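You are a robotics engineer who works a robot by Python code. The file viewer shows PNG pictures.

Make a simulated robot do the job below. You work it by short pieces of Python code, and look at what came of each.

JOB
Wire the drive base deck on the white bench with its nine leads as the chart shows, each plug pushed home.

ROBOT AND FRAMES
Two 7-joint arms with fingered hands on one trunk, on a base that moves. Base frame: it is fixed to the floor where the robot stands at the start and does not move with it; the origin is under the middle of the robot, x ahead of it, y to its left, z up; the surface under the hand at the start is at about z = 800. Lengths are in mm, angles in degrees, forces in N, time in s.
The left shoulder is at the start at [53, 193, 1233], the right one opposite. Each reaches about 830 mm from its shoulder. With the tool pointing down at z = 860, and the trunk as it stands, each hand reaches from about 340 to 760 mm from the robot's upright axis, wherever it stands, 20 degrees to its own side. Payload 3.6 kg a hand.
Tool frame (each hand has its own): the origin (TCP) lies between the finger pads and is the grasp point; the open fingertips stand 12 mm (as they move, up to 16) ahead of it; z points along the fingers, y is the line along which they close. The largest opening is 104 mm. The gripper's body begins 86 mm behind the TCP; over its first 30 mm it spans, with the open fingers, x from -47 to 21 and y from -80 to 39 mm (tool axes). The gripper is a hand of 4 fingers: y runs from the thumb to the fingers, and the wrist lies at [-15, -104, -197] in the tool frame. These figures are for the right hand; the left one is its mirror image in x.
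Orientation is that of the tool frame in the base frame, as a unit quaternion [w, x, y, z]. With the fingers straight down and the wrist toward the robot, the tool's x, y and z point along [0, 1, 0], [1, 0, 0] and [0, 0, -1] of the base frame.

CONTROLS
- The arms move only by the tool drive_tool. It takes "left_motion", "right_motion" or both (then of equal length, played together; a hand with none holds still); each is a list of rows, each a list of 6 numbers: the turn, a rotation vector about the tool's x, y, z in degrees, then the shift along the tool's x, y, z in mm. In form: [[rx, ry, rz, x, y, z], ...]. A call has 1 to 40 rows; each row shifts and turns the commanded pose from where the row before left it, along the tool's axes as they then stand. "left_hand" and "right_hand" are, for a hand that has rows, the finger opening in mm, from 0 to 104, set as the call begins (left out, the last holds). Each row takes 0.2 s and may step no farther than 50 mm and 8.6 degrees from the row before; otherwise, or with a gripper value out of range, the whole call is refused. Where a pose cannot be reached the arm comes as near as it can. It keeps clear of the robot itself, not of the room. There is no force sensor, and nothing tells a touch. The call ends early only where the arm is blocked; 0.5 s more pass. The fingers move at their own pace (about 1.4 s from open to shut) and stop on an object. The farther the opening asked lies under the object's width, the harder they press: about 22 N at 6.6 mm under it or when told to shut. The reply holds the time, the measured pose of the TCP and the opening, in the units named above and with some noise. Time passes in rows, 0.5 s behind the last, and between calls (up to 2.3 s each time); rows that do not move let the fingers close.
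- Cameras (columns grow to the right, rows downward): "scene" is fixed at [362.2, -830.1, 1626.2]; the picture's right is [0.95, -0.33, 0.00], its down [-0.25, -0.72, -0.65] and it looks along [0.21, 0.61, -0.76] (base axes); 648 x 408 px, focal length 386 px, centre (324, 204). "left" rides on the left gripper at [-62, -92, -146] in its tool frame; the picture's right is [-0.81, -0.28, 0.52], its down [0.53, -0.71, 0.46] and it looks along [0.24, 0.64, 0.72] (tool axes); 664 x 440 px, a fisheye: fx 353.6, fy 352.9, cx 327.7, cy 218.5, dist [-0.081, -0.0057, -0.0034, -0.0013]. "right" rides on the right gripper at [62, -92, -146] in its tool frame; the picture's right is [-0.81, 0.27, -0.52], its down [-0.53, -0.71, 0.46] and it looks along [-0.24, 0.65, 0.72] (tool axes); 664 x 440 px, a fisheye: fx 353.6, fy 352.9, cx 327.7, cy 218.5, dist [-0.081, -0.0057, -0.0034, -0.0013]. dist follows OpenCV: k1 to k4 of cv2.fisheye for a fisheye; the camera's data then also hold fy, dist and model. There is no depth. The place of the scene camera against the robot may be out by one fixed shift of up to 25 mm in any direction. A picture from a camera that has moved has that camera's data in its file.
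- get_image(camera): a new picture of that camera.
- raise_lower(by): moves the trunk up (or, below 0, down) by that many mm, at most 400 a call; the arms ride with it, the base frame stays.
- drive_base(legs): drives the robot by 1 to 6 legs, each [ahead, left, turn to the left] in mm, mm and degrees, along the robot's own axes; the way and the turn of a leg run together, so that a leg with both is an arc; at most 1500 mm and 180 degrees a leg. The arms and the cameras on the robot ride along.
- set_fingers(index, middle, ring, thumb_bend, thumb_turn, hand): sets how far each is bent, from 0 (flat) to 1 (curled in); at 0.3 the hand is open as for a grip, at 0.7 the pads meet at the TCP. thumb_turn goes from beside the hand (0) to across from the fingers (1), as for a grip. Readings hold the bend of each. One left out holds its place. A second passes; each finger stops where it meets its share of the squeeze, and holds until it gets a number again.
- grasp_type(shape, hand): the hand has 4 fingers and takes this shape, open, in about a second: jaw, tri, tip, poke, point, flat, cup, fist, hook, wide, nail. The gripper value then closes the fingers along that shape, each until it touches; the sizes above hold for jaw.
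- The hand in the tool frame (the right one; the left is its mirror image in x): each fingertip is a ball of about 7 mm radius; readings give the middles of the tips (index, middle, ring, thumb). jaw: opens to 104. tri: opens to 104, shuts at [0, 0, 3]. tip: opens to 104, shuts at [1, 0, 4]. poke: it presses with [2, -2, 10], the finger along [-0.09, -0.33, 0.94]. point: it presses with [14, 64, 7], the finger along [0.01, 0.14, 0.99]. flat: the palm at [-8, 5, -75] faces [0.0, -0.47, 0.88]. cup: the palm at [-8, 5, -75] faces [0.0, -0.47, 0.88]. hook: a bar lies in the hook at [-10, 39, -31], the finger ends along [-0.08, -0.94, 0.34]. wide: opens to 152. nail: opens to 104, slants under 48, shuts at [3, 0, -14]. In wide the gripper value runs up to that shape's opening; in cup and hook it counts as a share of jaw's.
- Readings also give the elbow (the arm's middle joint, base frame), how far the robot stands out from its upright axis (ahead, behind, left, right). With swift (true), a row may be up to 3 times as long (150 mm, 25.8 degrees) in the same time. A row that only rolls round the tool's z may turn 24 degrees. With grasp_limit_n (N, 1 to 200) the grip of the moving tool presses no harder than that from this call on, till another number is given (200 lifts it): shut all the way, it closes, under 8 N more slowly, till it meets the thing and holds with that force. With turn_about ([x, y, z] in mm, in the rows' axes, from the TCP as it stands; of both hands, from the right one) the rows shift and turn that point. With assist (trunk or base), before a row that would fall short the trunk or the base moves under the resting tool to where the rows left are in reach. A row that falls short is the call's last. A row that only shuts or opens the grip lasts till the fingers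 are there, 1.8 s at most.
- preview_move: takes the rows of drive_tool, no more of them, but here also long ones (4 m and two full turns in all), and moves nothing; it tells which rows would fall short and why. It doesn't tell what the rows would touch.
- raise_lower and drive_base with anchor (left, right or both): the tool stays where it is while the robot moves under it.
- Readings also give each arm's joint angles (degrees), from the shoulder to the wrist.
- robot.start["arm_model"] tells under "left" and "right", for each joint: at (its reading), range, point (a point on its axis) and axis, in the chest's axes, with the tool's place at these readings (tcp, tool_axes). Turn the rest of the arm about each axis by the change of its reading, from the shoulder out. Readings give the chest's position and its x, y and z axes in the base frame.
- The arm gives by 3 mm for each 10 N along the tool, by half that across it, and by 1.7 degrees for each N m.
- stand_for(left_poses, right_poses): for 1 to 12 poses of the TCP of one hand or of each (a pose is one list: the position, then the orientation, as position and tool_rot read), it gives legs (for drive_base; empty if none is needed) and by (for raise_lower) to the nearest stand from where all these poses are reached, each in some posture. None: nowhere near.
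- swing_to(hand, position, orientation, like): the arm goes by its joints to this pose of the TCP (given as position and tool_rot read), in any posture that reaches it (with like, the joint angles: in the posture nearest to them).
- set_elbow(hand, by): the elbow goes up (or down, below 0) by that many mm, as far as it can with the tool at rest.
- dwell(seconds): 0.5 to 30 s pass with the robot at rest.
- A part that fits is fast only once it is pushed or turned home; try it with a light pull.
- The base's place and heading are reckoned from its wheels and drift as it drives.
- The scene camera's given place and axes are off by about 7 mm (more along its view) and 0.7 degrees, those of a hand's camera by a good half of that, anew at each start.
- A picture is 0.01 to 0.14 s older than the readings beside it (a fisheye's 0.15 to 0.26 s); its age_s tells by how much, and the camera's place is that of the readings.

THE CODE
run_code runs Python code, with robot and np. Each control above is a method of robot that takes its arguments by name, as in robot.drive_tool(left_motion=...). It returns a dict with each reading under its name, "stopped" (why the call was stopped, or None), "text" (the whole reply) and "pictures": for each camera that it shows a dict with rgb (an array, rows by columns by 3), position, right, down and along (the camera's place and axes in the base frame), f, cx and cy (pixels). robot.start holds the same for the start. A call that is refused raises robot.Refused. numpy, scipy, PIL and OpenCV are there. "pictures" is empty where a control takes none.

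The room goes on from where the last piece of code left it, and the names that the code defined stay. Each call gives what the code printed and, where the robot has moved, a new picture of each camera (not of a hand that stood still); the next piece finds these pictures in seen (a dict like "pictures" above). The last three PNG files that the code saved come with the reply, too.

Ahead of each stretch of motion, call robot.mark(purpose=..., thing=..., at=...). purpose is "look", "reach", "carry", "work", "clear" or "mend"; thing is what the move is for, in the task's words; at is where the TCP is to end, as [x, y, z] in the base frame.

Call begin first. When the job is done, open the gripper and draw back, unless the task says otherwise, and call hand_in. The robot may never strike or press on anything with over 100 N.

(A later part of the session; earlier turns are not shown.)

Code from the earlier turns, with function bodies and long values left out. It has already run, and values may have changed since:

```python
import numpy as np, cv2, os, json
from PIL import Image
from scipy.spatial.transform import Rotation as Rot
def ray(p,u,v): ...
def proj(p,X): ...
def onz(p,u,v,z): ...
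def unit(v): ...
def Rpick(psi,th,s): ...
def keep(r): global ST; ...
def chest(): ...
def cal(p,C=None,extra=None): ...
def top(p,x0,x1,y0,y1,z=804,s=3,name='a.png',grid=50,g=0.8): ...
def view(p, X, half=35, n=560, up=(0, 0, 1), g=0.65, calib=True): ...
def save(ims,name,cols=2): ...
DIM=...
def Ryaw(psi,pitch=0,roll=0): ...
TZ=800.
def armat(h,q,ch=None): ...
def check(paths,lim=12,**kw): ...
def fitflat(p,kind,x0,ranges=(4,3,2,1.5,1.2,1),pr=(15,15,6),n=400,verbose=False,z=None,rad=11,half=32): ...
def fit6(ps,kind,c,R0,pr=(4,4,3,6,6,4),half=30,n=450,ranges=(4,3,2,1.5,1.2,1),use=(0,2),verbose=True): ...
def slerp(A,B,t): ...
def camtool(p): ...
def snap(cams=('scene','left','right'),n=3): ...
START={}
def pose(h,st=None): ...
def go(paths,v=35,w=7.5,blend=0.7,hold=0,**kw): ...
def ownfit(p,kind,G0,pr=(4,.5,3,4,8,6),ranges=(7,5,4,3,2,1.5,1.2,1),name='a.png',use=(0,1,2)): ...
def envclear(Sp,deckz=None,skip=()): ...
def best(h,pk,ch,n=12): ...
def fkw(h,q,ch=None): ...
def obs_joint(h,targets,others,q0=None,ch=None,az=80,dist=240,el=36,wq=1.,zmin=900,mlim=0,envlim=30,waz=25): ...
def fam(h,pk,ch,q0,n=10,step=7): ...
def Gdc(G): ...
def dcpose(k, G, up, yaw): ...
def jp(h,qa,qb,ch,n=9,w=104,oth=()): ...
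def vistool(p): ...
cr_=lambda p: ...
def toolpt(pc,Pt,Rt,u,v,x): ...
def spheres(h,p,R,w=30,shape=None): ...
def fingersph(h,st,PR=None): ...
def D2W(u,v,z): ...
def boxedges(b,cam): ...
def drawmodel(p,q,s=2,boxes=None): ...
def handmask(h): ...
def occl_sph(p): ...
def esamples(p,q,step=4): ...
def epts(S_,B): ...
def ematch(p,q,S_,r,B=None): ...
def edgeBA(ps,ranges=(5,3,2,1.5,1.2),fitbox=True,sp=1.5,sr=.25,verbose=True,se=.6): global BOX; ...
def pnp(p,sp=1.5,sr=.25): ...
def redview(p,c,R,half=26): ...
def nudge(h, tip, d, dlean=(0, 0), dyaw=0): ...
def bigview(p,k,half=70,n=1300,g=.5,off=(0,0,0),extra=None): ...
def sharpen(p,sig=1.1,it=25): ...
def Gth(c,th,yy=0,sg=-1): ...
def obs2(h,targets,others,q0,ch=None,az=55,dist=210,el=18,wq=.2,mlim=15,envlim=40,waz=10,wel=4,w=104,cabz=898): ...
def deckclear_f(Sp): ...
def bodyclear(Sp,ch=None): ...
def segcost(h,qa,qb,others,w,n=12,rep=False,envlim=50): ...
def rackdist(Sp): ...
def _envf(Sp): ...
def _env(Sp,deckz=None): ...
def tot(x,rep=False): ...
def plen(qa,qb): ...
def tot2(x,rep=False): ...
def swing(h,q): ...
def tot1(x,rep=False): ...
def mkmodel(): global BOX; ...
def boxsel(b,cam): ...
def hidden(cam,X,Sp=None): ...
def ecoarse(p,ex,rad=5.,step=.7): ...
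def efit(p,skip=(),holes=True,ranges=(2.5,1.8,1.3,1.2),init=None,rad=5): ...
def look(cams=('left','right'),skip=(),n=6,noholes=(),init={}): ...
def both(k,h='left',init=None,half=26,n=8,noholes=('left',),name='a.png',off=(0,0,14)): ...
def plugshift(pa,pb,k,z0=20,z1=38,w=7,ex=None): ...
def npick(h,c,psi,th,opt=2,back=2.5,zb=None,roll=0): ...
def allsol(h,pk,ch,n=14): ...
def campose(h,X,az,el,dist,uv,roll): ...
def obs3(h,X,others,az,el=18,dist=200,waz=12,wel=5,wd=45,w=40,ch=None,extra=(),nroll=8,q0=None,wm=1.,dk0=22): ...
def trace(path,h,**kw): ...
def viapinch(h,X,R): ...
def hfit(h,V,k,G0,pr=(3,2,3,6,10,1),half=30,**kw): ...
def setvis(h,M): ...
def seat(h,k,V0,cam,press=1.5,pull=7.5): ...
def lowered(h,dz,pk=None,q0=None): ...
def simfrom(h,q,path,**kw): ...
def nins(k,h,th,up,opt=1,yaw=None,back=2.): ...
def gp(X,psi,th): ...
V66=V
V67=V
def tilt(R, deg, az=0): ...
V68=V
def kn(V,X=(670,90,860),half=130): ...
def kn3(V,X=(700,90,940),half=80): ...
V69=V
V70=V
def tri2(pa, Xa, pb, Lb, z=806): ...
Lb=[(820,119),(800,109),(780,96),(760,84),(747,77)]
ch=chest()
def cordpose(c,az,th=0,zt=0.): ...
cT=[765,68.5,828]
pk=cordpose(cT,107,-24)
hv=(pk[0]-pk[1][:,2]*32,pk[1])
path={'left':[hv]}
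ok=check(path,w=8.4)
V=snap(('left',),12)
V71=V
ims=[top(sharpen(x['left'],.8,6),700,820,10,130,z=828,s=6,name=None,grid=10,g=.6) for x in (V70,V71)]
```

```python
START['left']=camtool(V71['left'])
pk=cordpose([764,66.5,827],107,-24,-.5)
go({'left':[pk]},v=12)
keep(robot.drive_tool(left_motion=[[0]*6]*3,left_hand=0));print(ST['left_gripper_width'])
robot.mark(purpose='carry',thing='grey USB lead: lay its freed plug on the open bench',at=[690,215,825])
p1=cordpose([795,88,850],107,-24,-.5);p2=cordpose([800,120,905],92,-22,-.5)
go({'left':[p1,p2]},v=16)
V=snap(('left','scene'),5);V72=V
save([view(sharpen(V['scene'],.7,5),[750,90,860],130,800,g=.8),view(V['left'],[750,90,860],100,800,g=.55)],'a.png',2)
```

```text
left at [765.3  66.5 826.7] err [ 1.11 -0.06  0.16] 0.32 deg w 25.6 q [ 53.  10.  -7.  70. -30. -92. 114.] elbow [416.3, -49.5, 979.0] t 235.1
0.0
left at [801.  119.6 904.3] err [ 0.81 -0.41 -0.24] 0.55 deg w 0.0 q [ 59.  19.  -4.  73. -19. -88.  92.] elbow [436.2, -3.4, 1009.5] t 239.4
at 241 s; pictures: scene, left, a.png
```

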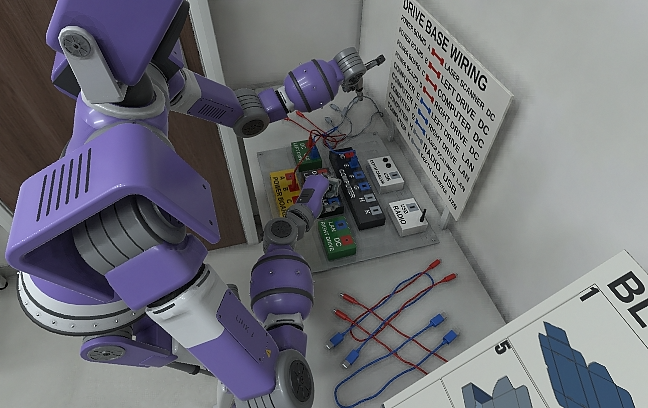

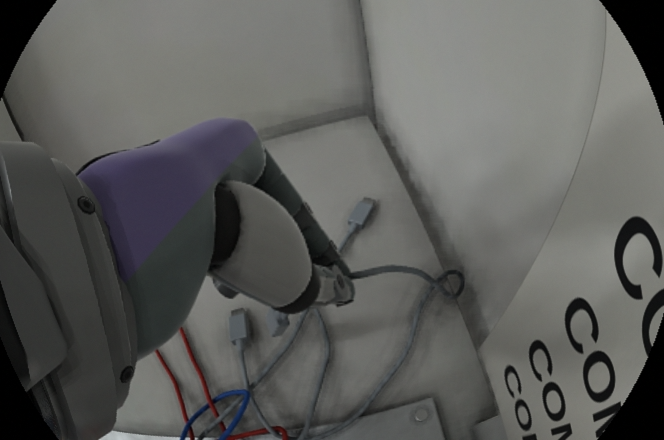

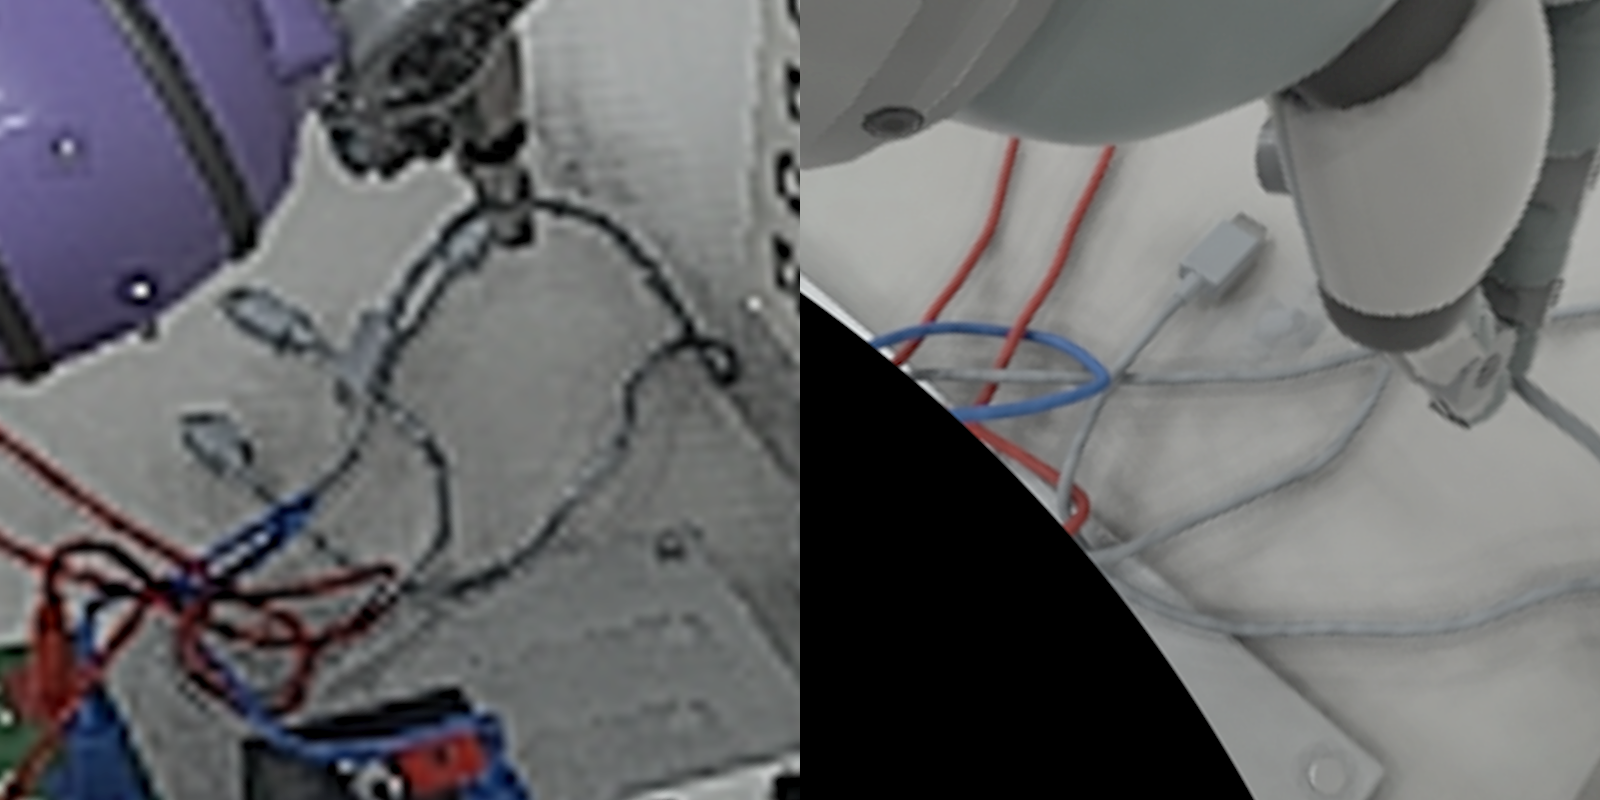

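```python
wp=[cordpose([745,220,915],50,-12,-.5),cordpose([690,272,895],10,-3,-.5),cordpose([682,255,860],8,0,-.5),cordpose([678,222,822],8,0,-.5)]
path={'left':wp};trace(path,'left',v=22);ok=check(path,v=22)
if ok: go(path,v=22)
V=snap(('scene',),6);V73=V
save([view(sharpen(V['scene'],.7,5),[720,200,820],160,900,g=.8)],'a.png',1)
```

```text
[ 59.  19.  -4.  73. -19. -89.  91.] 0.0 [ 436.   -5. 1009.]
    [ 54.  26.  -1.  79.  -7. -84.  76.] 0.0 [ 408.   34. 1005.]
    [ 49.  37.   4.  80.  14. -76.  51.] 0.0 [ 373.   87. 1021.]
    [ 45.  46.   6.  76.  34. -68.  25.] 0.0 [ 344.  123. 1040.]
    [ 42.  52.   7.  69.  53. -64.  -6.] 0.0 [ 327.  145. 1059.]
    [ 35.  50.   7.  71.  53. -59. -12.] 0.0 [ 308.  139. 1042.]
    [ 32.  47.   6.  74.  50. -56.  -9.] 0.0 [ 299.  127. 1024.]
    [ 32.  47.   6.  74.  50. -56.  -9.] 0.0 [ 299.  127. 1024.]
left max err 0.1 q end [ 32.  47.   6.  74.  50. -56.  -9.] elbow [ 299.  127. 1024.] wrist [ 572.  222. 1019.]
  clear {'left': 87, 'door': 42, 'back': 73, 'chart': 29, 'poster': 626, 'bench': 7, 'deck': 74} q6 max 89 worst elbow y 197
rows 18 between arms 130
left at [678.8 221.6 822.5] err [ 0.8 -0.4  1. ] 0.39 deg w 0.0 q [ 32.  47.   6.  74.  50. -56.  -9.] elbow [300.3, 130.6, 1028.4] t 245.3
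at 245 s; pictures: scene, left, a.png
```

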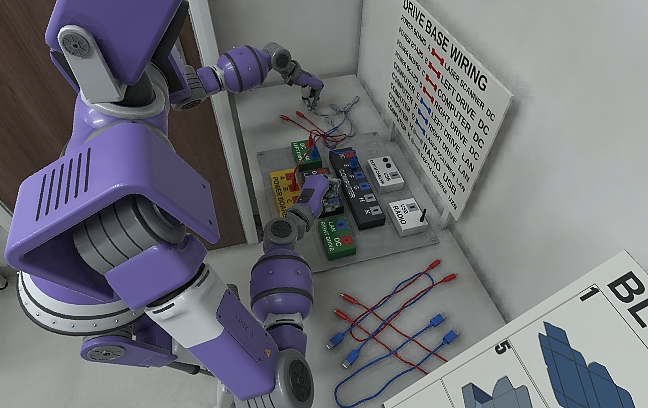

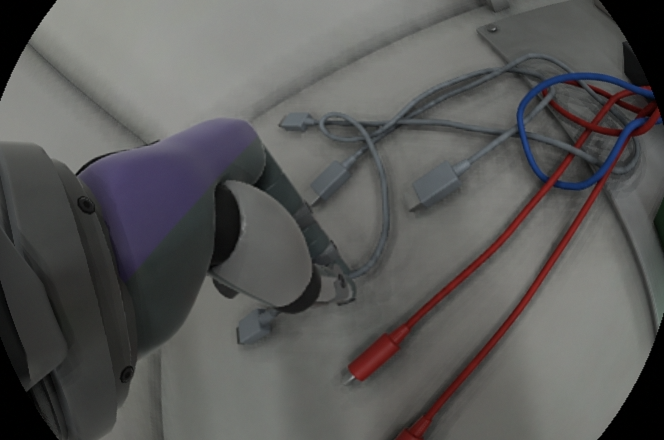

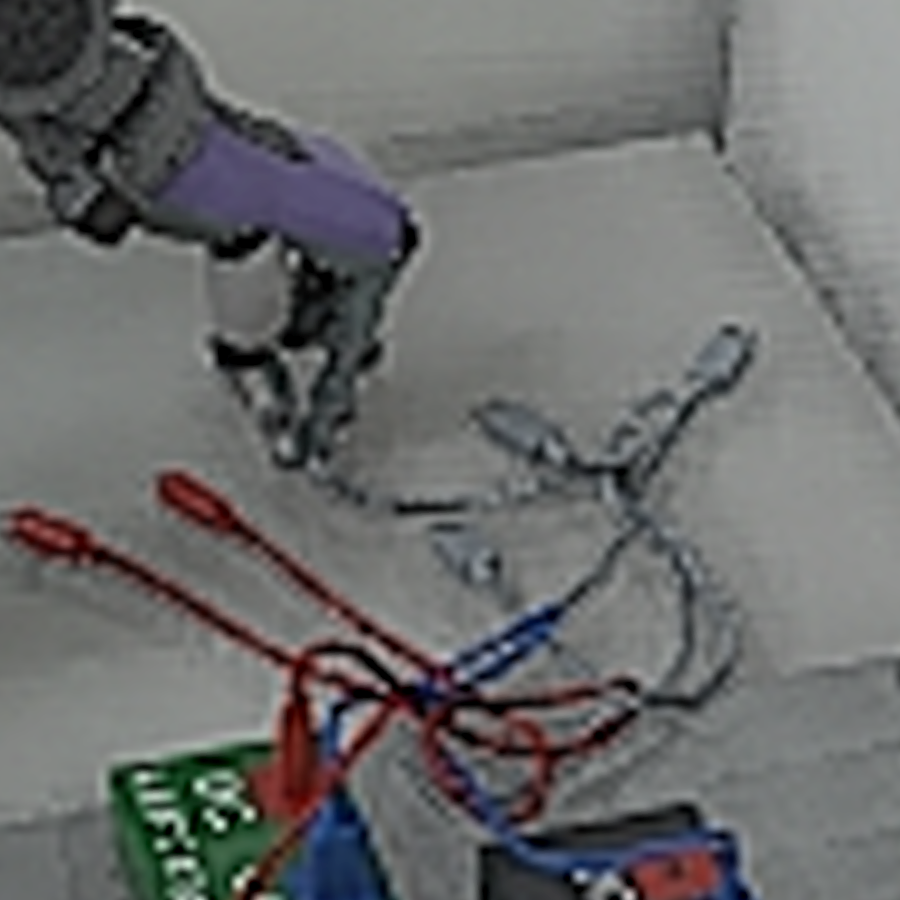

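```python
robot.mark(purpose='reach',thing='grey USB plug (for DEPTH CAMERA)',at=[675,305,809])
P_,R_=pose('left')
pk=npick('left',[672,300,0],97,48,1);hv=(pk[0]+[0,-6,42],pk[1])
path={'left':[(P_+[0,0,-4],R_),(P_+[0,10,30],slerp(R_,hv[1],.15)),hv]};ok=check(path,v=20)
if ok:
    go({'left':[(P_+[0,0,-5],R_)]},v=3,hold=1,left_hand=28)
    go({'left':path['left'][1:]},v=22)
    keep(robot.grasp_type(shape='nail',hand='left'))
V=snap(('left',),10);V74=V
```

```text
left max err 0.3 q end [ 32.  47.  -8.  80.  -4. -55.   7.] elbow [ 299.  124. 1021.] wrist [584. 156. 987.]
  clear {'left': 93, 'door': 57, 'back': 186, 'chart': 220, 'poster': 692, 'bench': 7, 'deck': 84} q6 max 59 worst elbow y 196
rows 10 between arms 292
left at [680.2 223.2 815.7] err [ 2.2  1.2 -0.8] 0.39 deg w 30.2 q [ 32.  47.   5.  73.  50. -55. -10.] elbow [303.8, 130.2, 1024.8] t 247.0
left at [674.  304.4 844.4] err [ 2.49 -0.17  0.83] 0.32 deg w 30.1 q [ 32.  47.  -7.  79.  -5. -54.   6.] elbow [301.2, 121.0, 1019.2] t 249.5
at 254 s; pictures: scene, left
```

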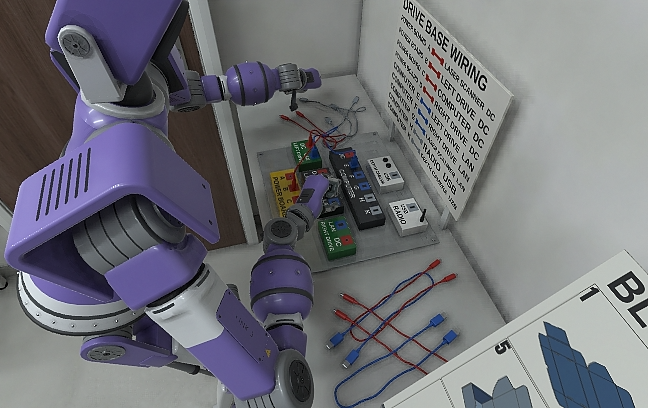

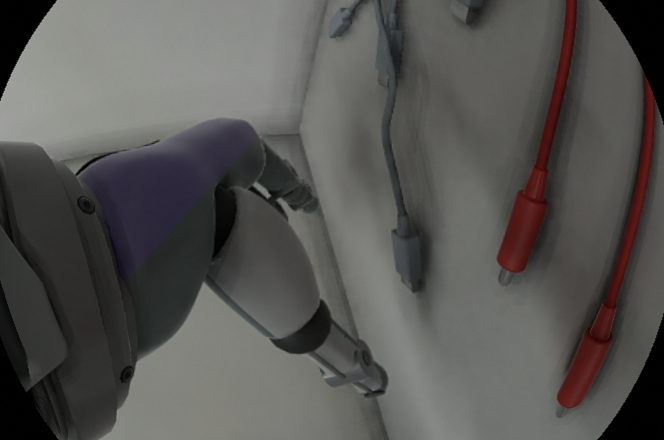

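```python
p=V74['left'];q=cal(p);a=onz(q,404,228,805.5);b=onz(q,411,283,805.5);print(a,b,ST['left_gripper_width'])
c=(a+b)/2;psi=np.degrees(np.arctan2(*(b-a)[1::-1]))
x,im,Pg=fitflat(p,'USB',[c[0],c[1],psi],n=900,rad=0,half=26);print(x)
save([im,view(sharpen(p,.8,6),Pg,26,900,g=.55)['rgb']],'a.png',2)
```

```text
[682.68 283.51 805.5 ] [656.82 298.18 805.5 ] 97.5
[669.93 291.81 148.41]
at 254 s; pictures: a.png
```

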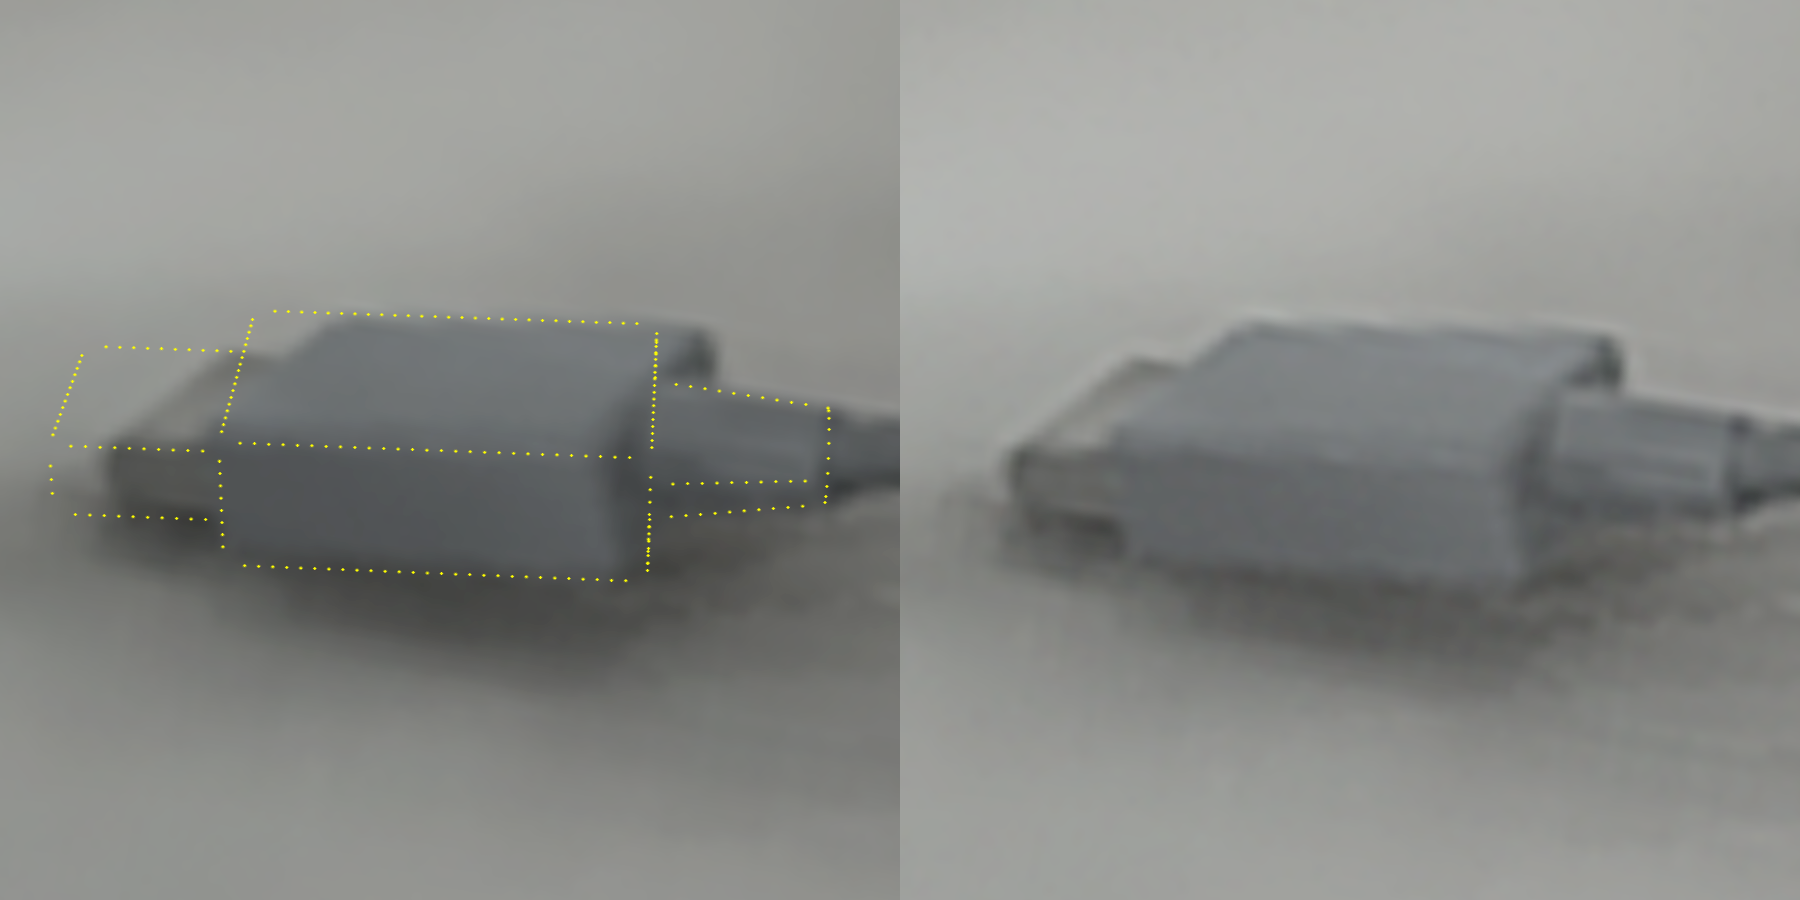

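```python
from scipy.optimize import least_squares
v=view(p,[670,291.8,805.5],26,900)
v=view(p,[c[0],c[1],805.5],26,900)
obs=np.array([(218,432),(612,452),(712,333),(340,323),(225,562),(620,580),(105,455),(238,357),(108,512),(828,455)],float)
def pts(L,W,T,l,w=12,t=4.5,rl=10): return np.array([[L/2,W/2,T/2],[-L/2,W/2,T/2],[-L/2,-W/2,T/2],[L/2,-W/2,T/2],[L/2,W/2,-T/2],[-L/2,W/2,-T/2],[L/2+l,w/2,t/2],[L/2+l,-w/2,t/2],[L/2+l,w/2,-t/2],[-L/2-rl,0,0]])
def res(x):
    X=x[:3]+pts(*x[6:10],rl=x[10])@Ryaw(*x[3:6]).T;return np.r_[(proj(v,X)-obs).ravel()/5,(X[:,2].min()-TZ)/.7]
o=least_squares(res,[670,292,806,125,0,0,24,16,8,8,10]);print(o.x,o.cost)
ims=[view(sharpen(V70['left'],.8,8),[678,135,808],24,700,g=.55,up=(1,0,0)),view(sharpen(V73['left'],.8,8) if 'left' in V73 else seen['left'] and sharpen(V72['left'],.8,8),[720,145,806],24,700,g=.55,up=(1,0,0))]
save(ims,'a.png',2)
```

```text
[668.56 285.48 808.69 124.27  13.12   0.61  24.89  14.74   7.71   8.32   9.09] 28.363541071444025
at 254 s; pictures: a.png
```

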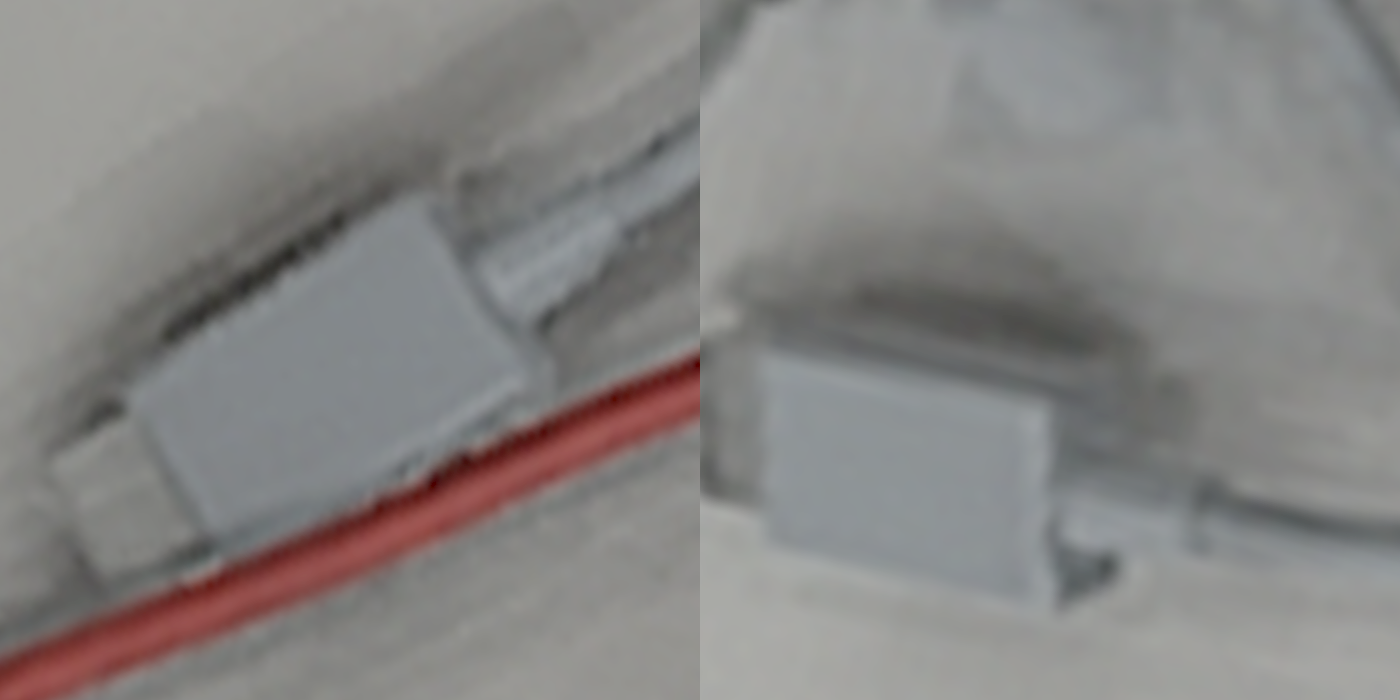

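```python
def tri(obs):
    A=np.zeros((3,3));b=np.zeros(3)
    for p,u,v in obs:
        q=cal(p);d=unit(ray(q,u,v));M=np.eye(3)-np.outer(d,d);A+=M;b+=M@q['position']
    X=np.linalg.solve(A,b);return X,[np.round(proj(cal(p),X)-[u,v],1).tolist() for p,u,v in obs]
print(tri([(V66['left'],205,119),(V67['left'],266,141),(V68['left'],425,245),(V70['left'],427,55)]))
s=V69['scene'];q=cal(s)
for u,v in((457,219),(514,95),(388,108)):
    print([onz(q,u,v,z).round().tolist() for z in (885,893,900,1100,1150,1200)])
im=view(sharpen(V66['left'],.8,5),[830,-200,870],170,1000,g=.55);im2=view(sharpen(V69['right'],1,8),[830,-200,900],200,1000,g=.55);save([im,im2],'a.png',2)
```

```text
(array([850.62,  57.45, 898.42]), [[5.5, 3.8], [-6.5, 0.9], [0.1, 1.3], [1.0, -6.2]])
[[840.0, -393.0, 885.0], [835.0, -397.0, 893.0], [830.0, -402.0, 900.0], [694.0, -522.0, 1100.0], [660.0, -552.0, 1150.0], [626.0, -582.0, 1200.0]]
[[1290.0, -5.0, 885.0], [1279.0, -15.0, 893.0], [1270.0, -23.0, 900.0], [1008.0, -251.0, 1100.0], [943.0, -308.0, 1150.0], [877.0, -366.0, 1200.0]]
[[872.0, 58.0, 885.0], [866.0, 48.0, 893.0], [861.0, 40.0, 900.0], [716.0, -207.0, 1100.0], [680.0, -268.0, 1150.0], [643.0, -330.0, 1200.0]]
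at 254 s; pictures: a.png
```

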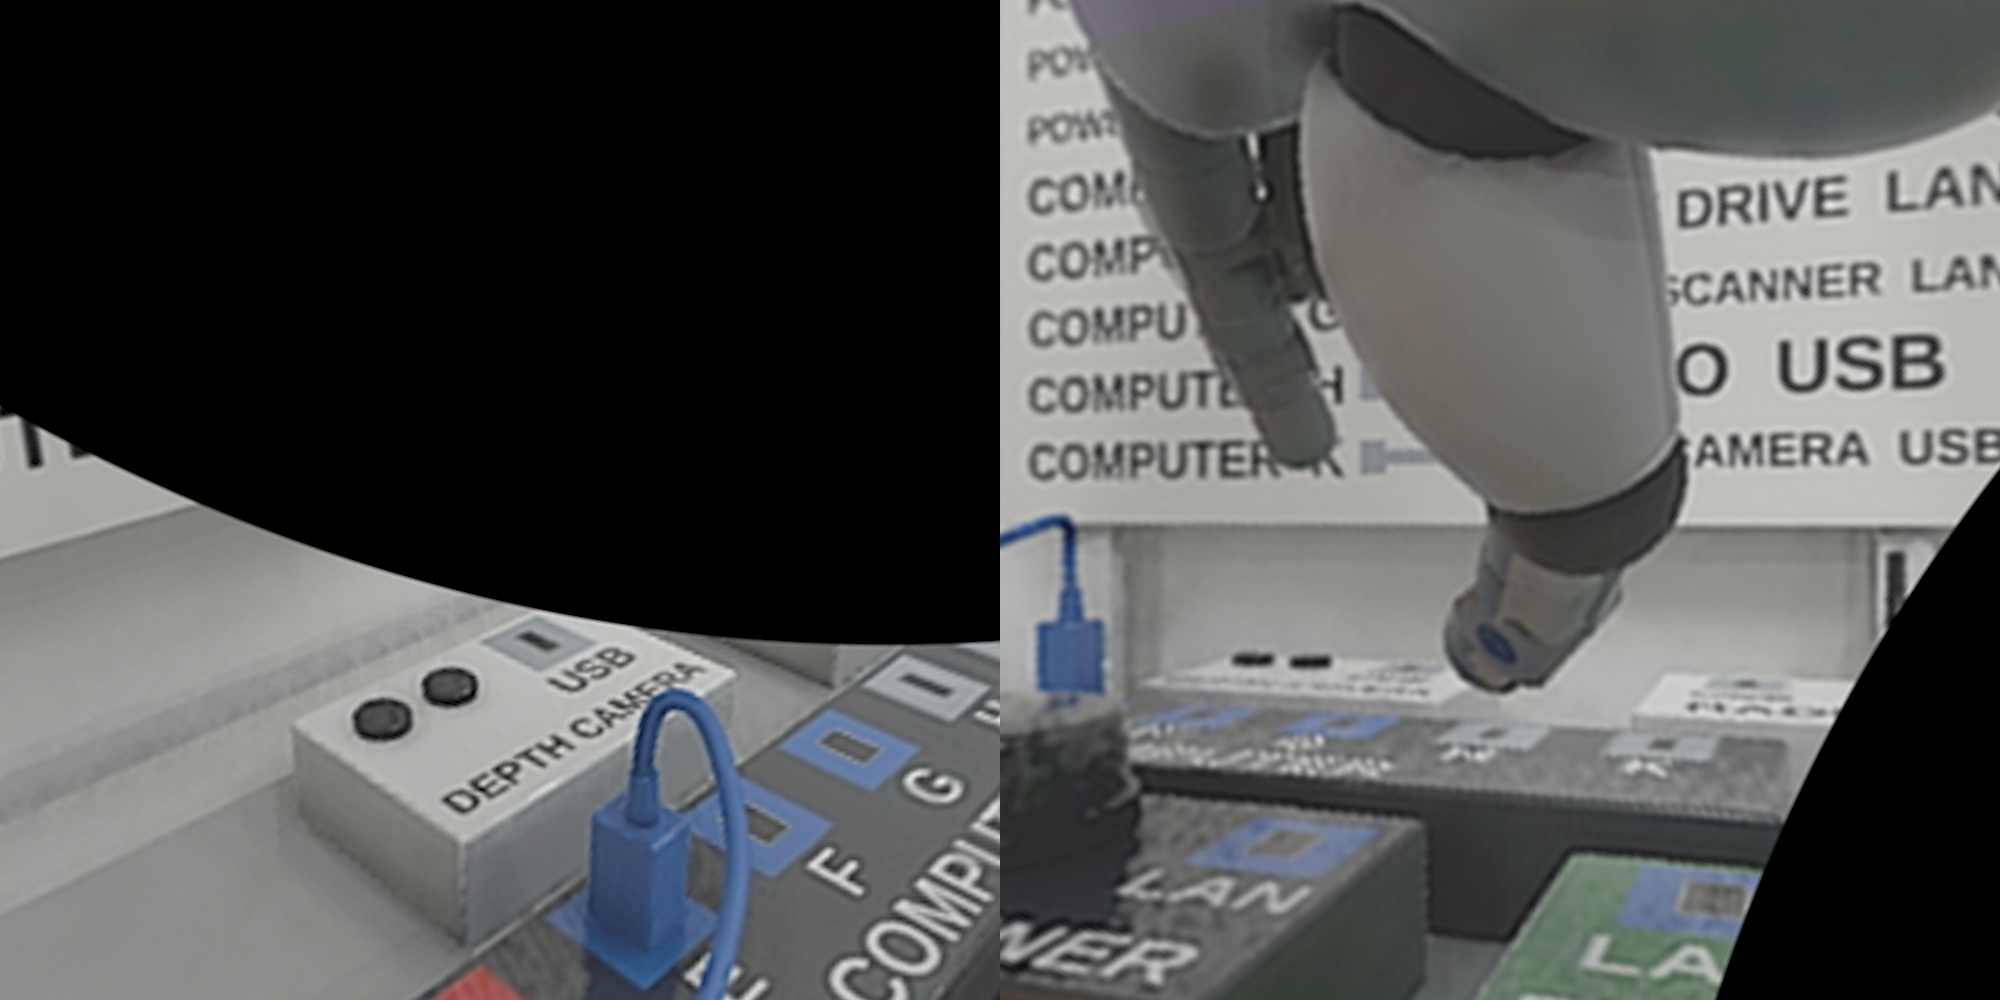

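```python
DIM['USB'].update(L=25,W=15.5,T=8,l=8.5,r0=3.6,r1=2.5,rl=9.5)
START['left']=camtool(V74['left'])
cg=o.x[:3].copy();Rg=Ryaw(*o.x[3:6])
pk=npick('left',cg,124,40,1,back=1,zb=809);hv=(pk[0]+[0,0,13],pk[1])
path={'left':[(hv[0]+[0,0,12],hv[1]),hv]};ok=check(path,v=10,w=5);print(envclear(spheres('left',*pk,26)[2:]))
if ok: go(path,v=10,w=5,left_hand=27,hold=1)
V=snap(('left',),10);V75=V
c2,R2,vs,ims=fit6([V74['left'],V75['left']],'USB',cg,Rg,half=26,n=700);print(c2,Rot.from_matrix(R2).as_euler('ZYX',degrees=True));save(ims,'a.png',2)
```

```text
left max err 0.1 q end [ 45.  35.  -6.  65. -15. -69.  21.] elbow [ 361.   76. 1004.] wrist [641. 141. 974.]
  clear {'left': 71, 'door': 68, 'back': 165, 'chart': 182, 'poster': 667, 'bench': 0, 'deck': 71} q6 max 71 worst elbow y 180
rows 9 between arms 241
{'left': 91, 'door': 208, 'back': 180, 'chart': 182, 'poster': 822, 'bench': -1, 'deck': 68}
left at [663.2 294.7 813.1] err [ 0.09 -0.28  0.02] 0.48 deg w 28.0 q [ 45.  36.  -5.  65. -15. -69.  20.] elbow [357.0, 76.4, 1004.6] t 258.6
x [ 1.6   3.66 -1.51  0.96 -1.34  0.71] 
sd [0.07 0.22 0.12 0.29 0.15 0.34] inl [101, 123] med res 0.38
[670.16 289.14 807.18] [125.24  11.76   1.54]
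at 259 s; pictures: scene, left, a.png
```

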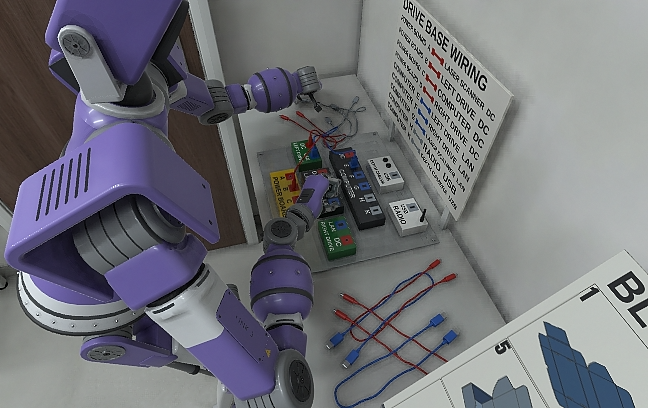

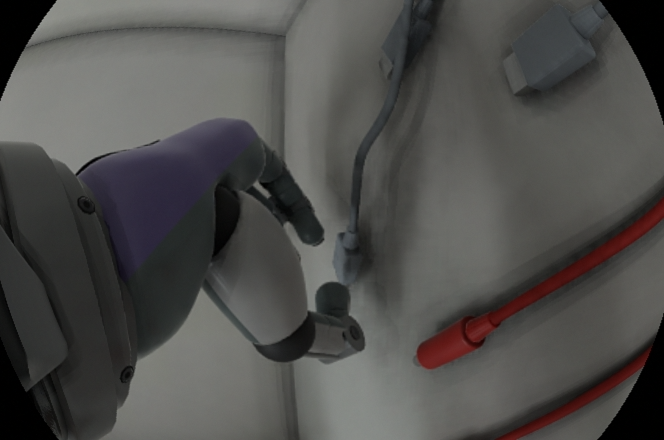

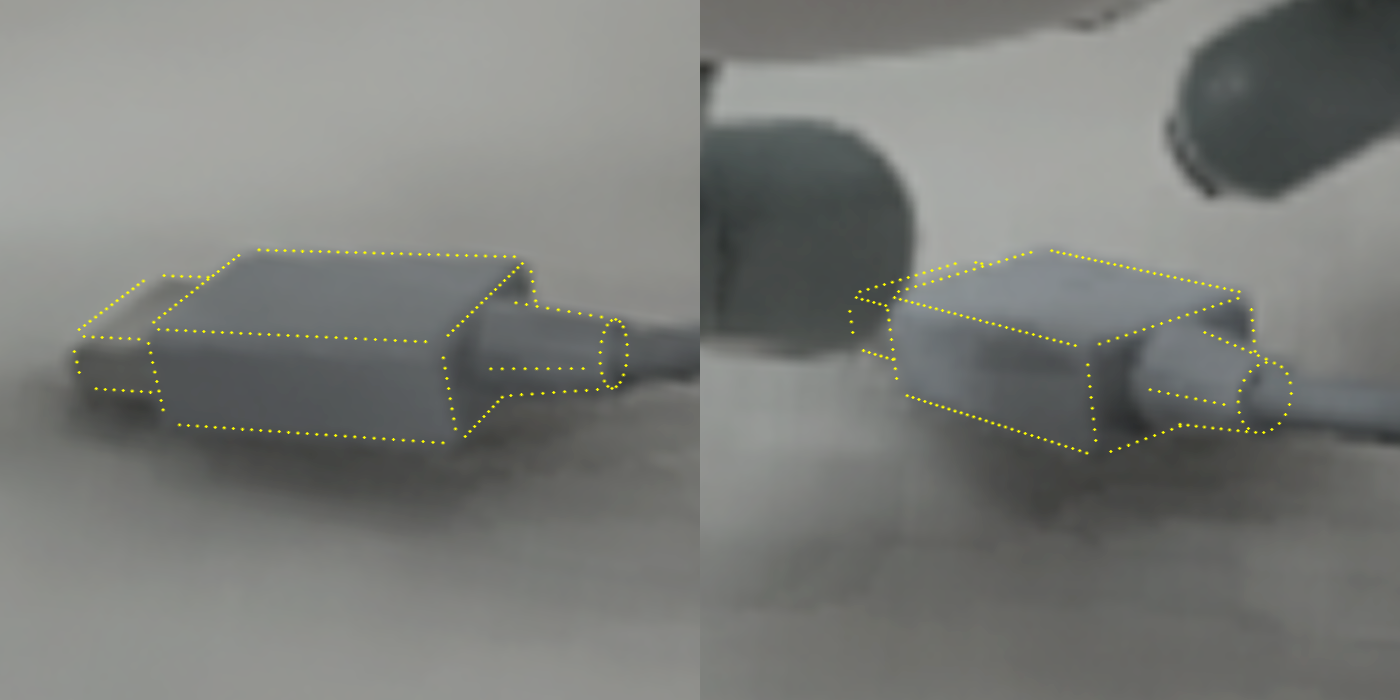

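```python
START['left']=camtool(V75['left'])
cg=np.array([669.5,287.6,807.8]);Rg=R2
pk=npick('left',cg,125,40,1,back=1.5,zb=808.3)
go({'left':[pk]},v=7)
Va=snap(('left',),5)
keep(robot.drive_tool(left_motion=[[0]*6]*3,left_hand=0));print(ST['left_gripper_width'],ST['left_position'])
P_,R_=pose('left');robot.mark(purpose='carry',thing='grey USB plug',at=[790,-172,880])
go({'left':[(P_+[0,0,22],R_)]},v=8)
V=snap(('left',),8);V76=V;print(ST['left_gripper_width'])
G0=(pk[1].T@(cg-pk[0]),pk[1].T@Rg);print(G0[0],G0[1][:,0])
G=ownfit(V['left'],'USB',G0,pr=(3,.5,3,4,8,8));a=np.array(Image.open('a.png'))
save([a,view(Va['left'],cg,30,640,g=.55)['rgb']],'a.png',2)
```

```text
left at [663.5 295.8 799.2] err [-0.68 -0.8  -0.18] 0.46 deg w 28.0 q [ 47.  34.  -6.  60. -17. -68.  22.] elbow [368.4, 69.3, 1004.4] t 259.8
12.2 [664.6, 295.5, 799.1]
left at [664.  295.8 821.5] err [-0.18 -0.8   0.12] 0.46 deg w 10.9 q [ 46.  35.  -5.  64. -15. -71.  20.] elbow [368.6, 75.2, 1005.2] t 263.0
10.9
[ -2.57  -0.8  -13.15] [ 0.62 -0.    0.79]
x [ 0.13  0.27 -0.57  2.44 -1.23 -0.49] 
sd [0.66 0.43 0.17 1.17 0.53 0.51] inl [82] med res 0.41
G [ -2.93  -1.08 -12.71] axis [ 0.64 -0.05  0.77] y [-0.02 -1.   -0.05]
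at 263 s; pictures: scene, left, a.png
```

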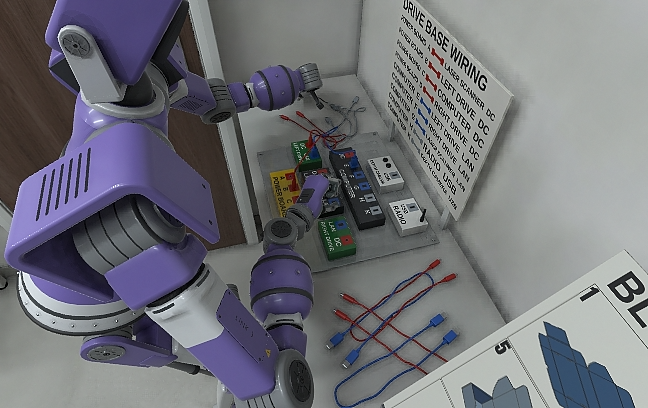

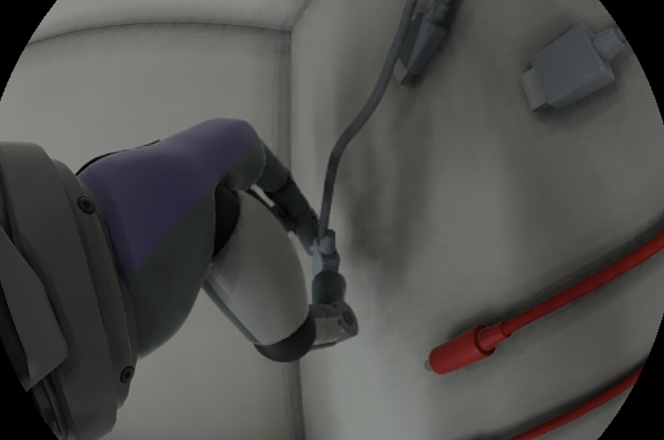

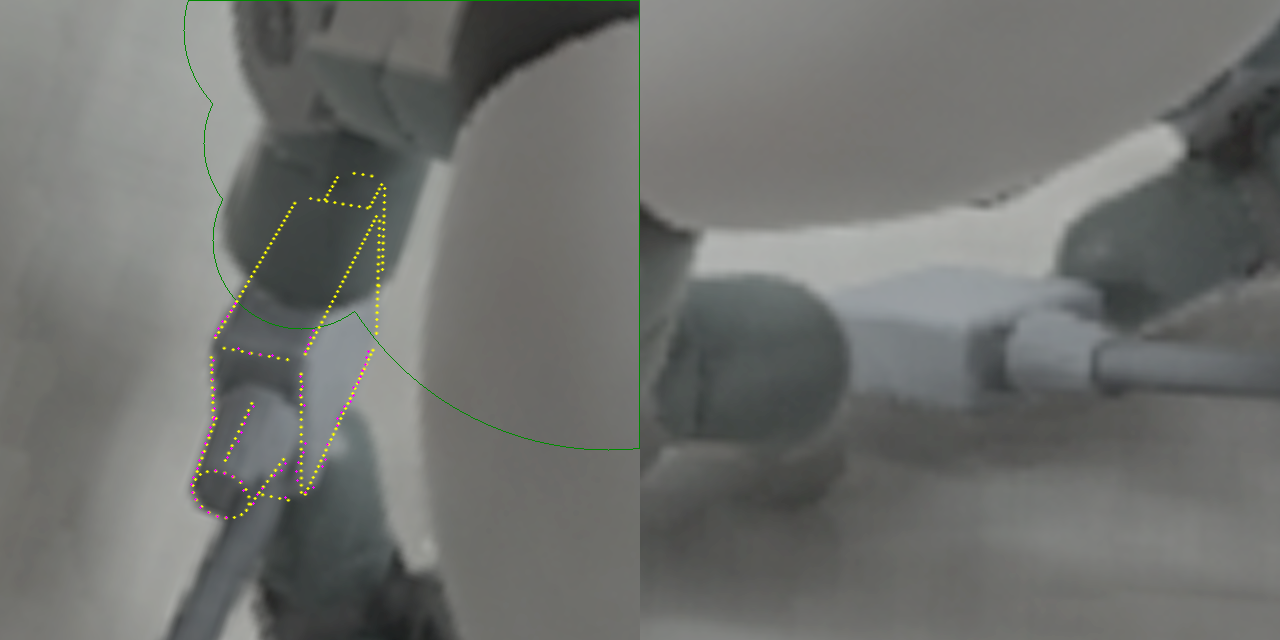

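```python
G1t=G
def gp(X,psi,th): return viapinch('left',X,Rpick(psi,th,-1))
wp=[gp([680,250,900],105,38),gp([715,100,980],50,35),gp([735,-100,1020],5,40),gp([740,-330,1040],-15,50)]
wp2=wp+[gp([735,-560,1070],-30,55)]
trace({'left':wp2},'left');print(check({'left':wp2}));print(pose('right')[0],armat('right',np.array(ST['right_joint angles']))[:,:3].round().tolist())
```

```text
[ 46.  35.  -5.  65. -15. -71.  20.] 0.0 [ 364.   76. 1006.]
    [ 34.  45.  -1.  95.   8. -71.  -1.] 0.0 [ 308.  118. 1018.]
    [ 33.  55.  -3. 106.  39. -62. -26.] 0.0 [ 298.  151. 1055.]
    [ 47.  52. -16. 110.  62. -61. -53.] 0.0 [ 344.  139. 1062.]
    [ 61.  37. -30. 108.  64. -65. -67.] 0.0 [ 418.   72. 1044.]
    [ 70.  17. -42. 100.  57. -62. -71.] 0.0 [ 474.  -30. 1041.]
    [ 80.  -5. -50.  77.  57. -55. -80.] 0.0 [ 504. -154. 1079.]
    [ 82. -10. -50.  69.  58. -53. -84.] 0.1 [ 505. -181. 1093.]
left max err 0.1 q end [ 82. -10. -50.  69.  58. -53. -84.] elbow [ 505. -181. 1093.] wrist [ 666. -401. 1190.]
  clear {'left': 91, 'door': 56, 'back': 108, 'chart': 76, 'poster': 140, 'bench': 24, 'deck': 73} q6 max 72 worst elbow y 201
rows 32 between arms 28
True
[ 594.41 -233.83  897.53] [[306.0, -635.0, 958.0], [344.0, -644.0, 981.0], [382.0, -653.0, 1004.0], [381.0, -547.0, 956.0], [391.0, -504.0, 956.0], [400.0, -465.0, 956.0], [409.0, -426.0, 956.0], [277.0, -550.0, 1129.0], [310.0, -597.0, 1055.0]]
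at 263 s; pictures: scene
```

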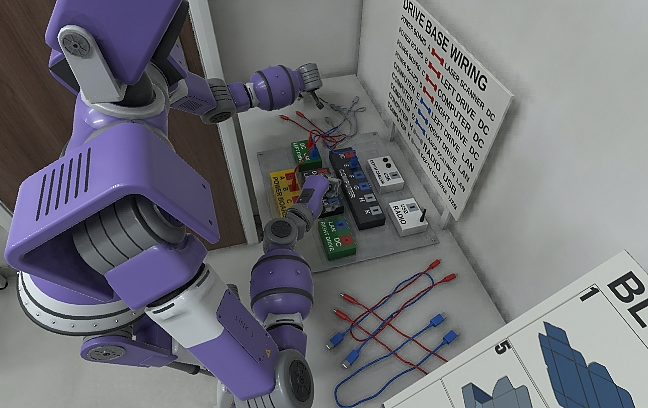

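```python
wp=[gp([680,250,900],105,38),gp([715,100,1000],50,35),gp([745,-100,1050],5,40),gp([750,-330,1065],-15,48)]
robot.mark(purpose='work',thing='grey USB lead: draw it out of the pile',at=[740,-540,1090])
ok=check({'left':wp})
if ok: go({'left':wp})
V=snap(('scene','right'),8);V77=V;kn(V,(730,0,880),170)
```

```text
left max err 0.1 q end [ 73.  19. -39.  99.  60. -67. -70.] elbow [ 482.  -19. 1057.] wrist [ 657. -198. 1201.]
  clear {'left': 91, 'door': 56, 'back': 112, 'chart': 71, 'poster': 361, 'bench': 24, 'deck': 76} q6 max 72 worst elbow y 202
rows 25 between arms 115
left at [ 764.9 -333.9 1058. ] err [2.5  0.25 0.18] 0.39 deg w 10.1 q [ 73.  19. -40.  98.  61. -66. -70.] elbow [484.2, -18.2, 1058.7] t 268.3
at 269 s; pictures: scene, left, a.png
```

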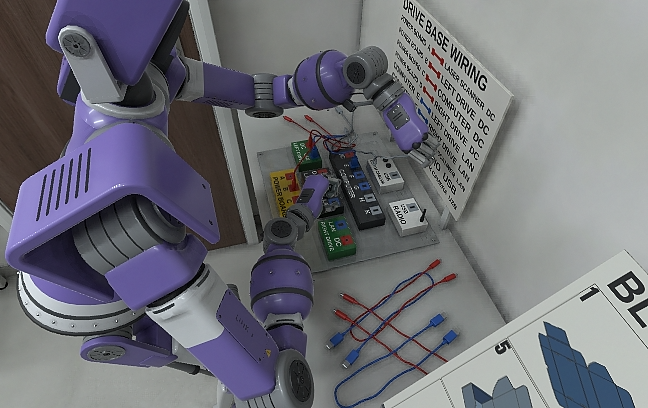

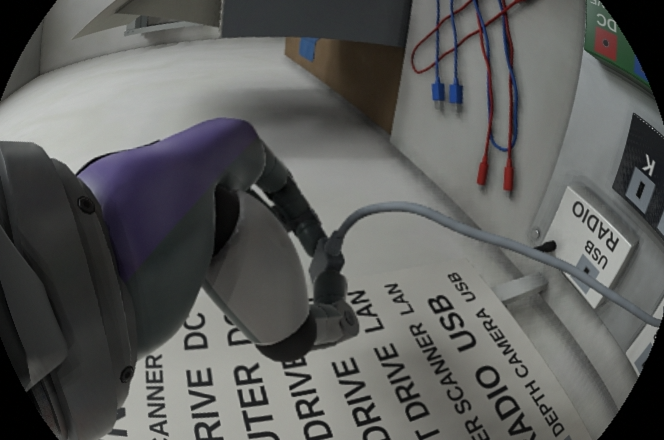

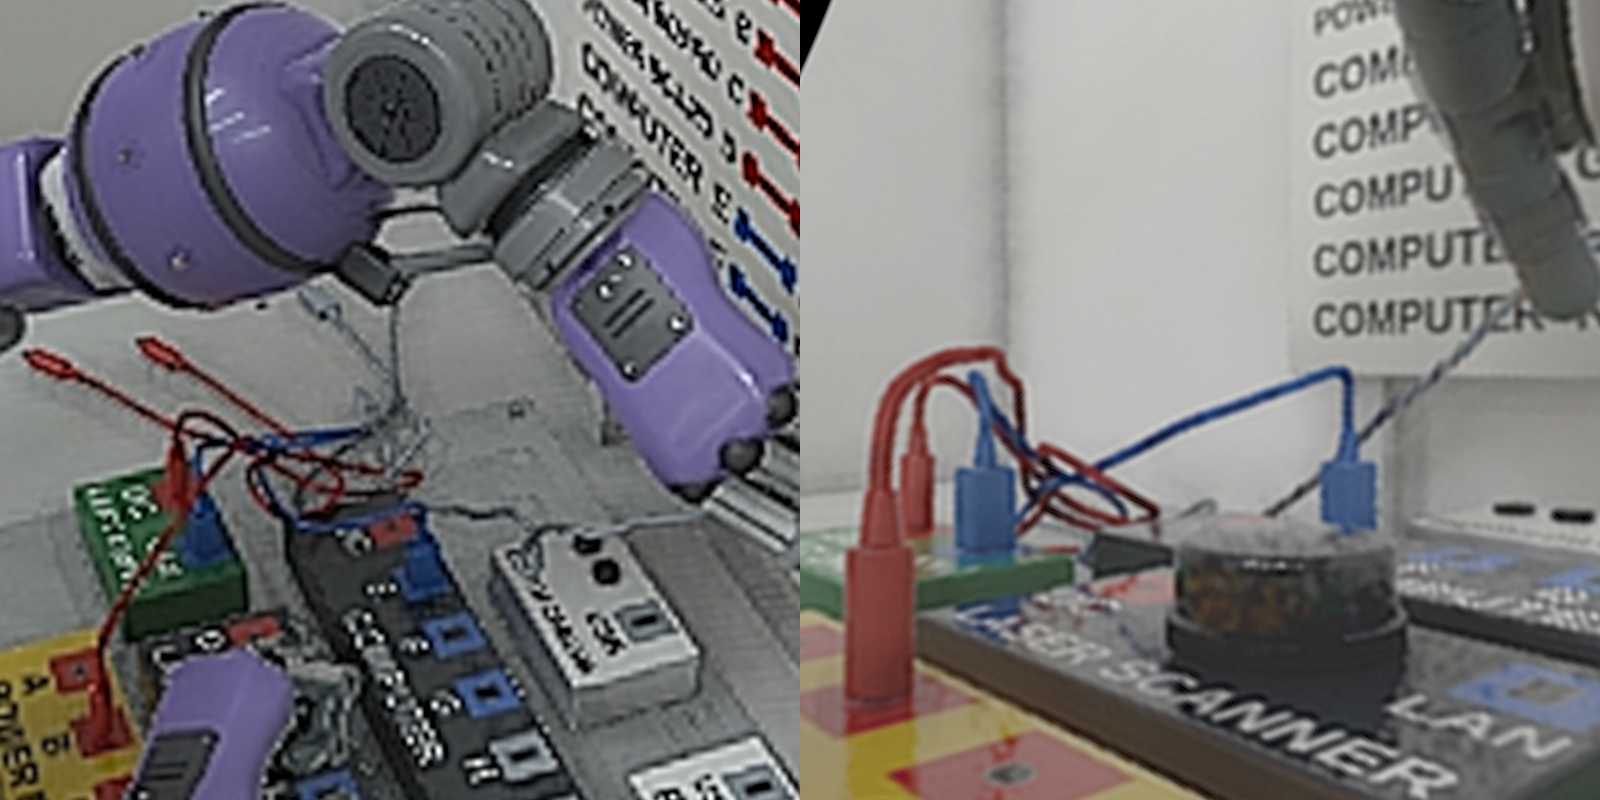

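```python
wp=[gp([752,-430,1075],-25,50)]
ok=check({'left':wp},v=18)
if ok: go({'left':wp},v=18)
V=snap(('scene','right'),8);V78=V;kn(V,(730,0,850),110)
```

```text
left max err 0.3 q end [ 80.   7. -45.  85.  63. -63. -79.] elbow [ 508.  -88. 1077.] wrist [ 680. -282. 1207.]
  clear {'left': 341, 'door': 263, 'back': 100, 'chart': 60, 'poster': 267, 'bench': 160, 'deck': 88} q6 max 66 worst elbow y 50
rows 8 between arms 66
left at [ 766.9 -435.8 1067.1] err [ 3.19  0.54 -1.18] 0.39 deg w 10.0 q [ 80.   6. -45.  84.  63. -63. -79.] elbow [512.1, -90.8, 1078.3] t 270.4
at 271 s; pictures: scene, left, a.png
```

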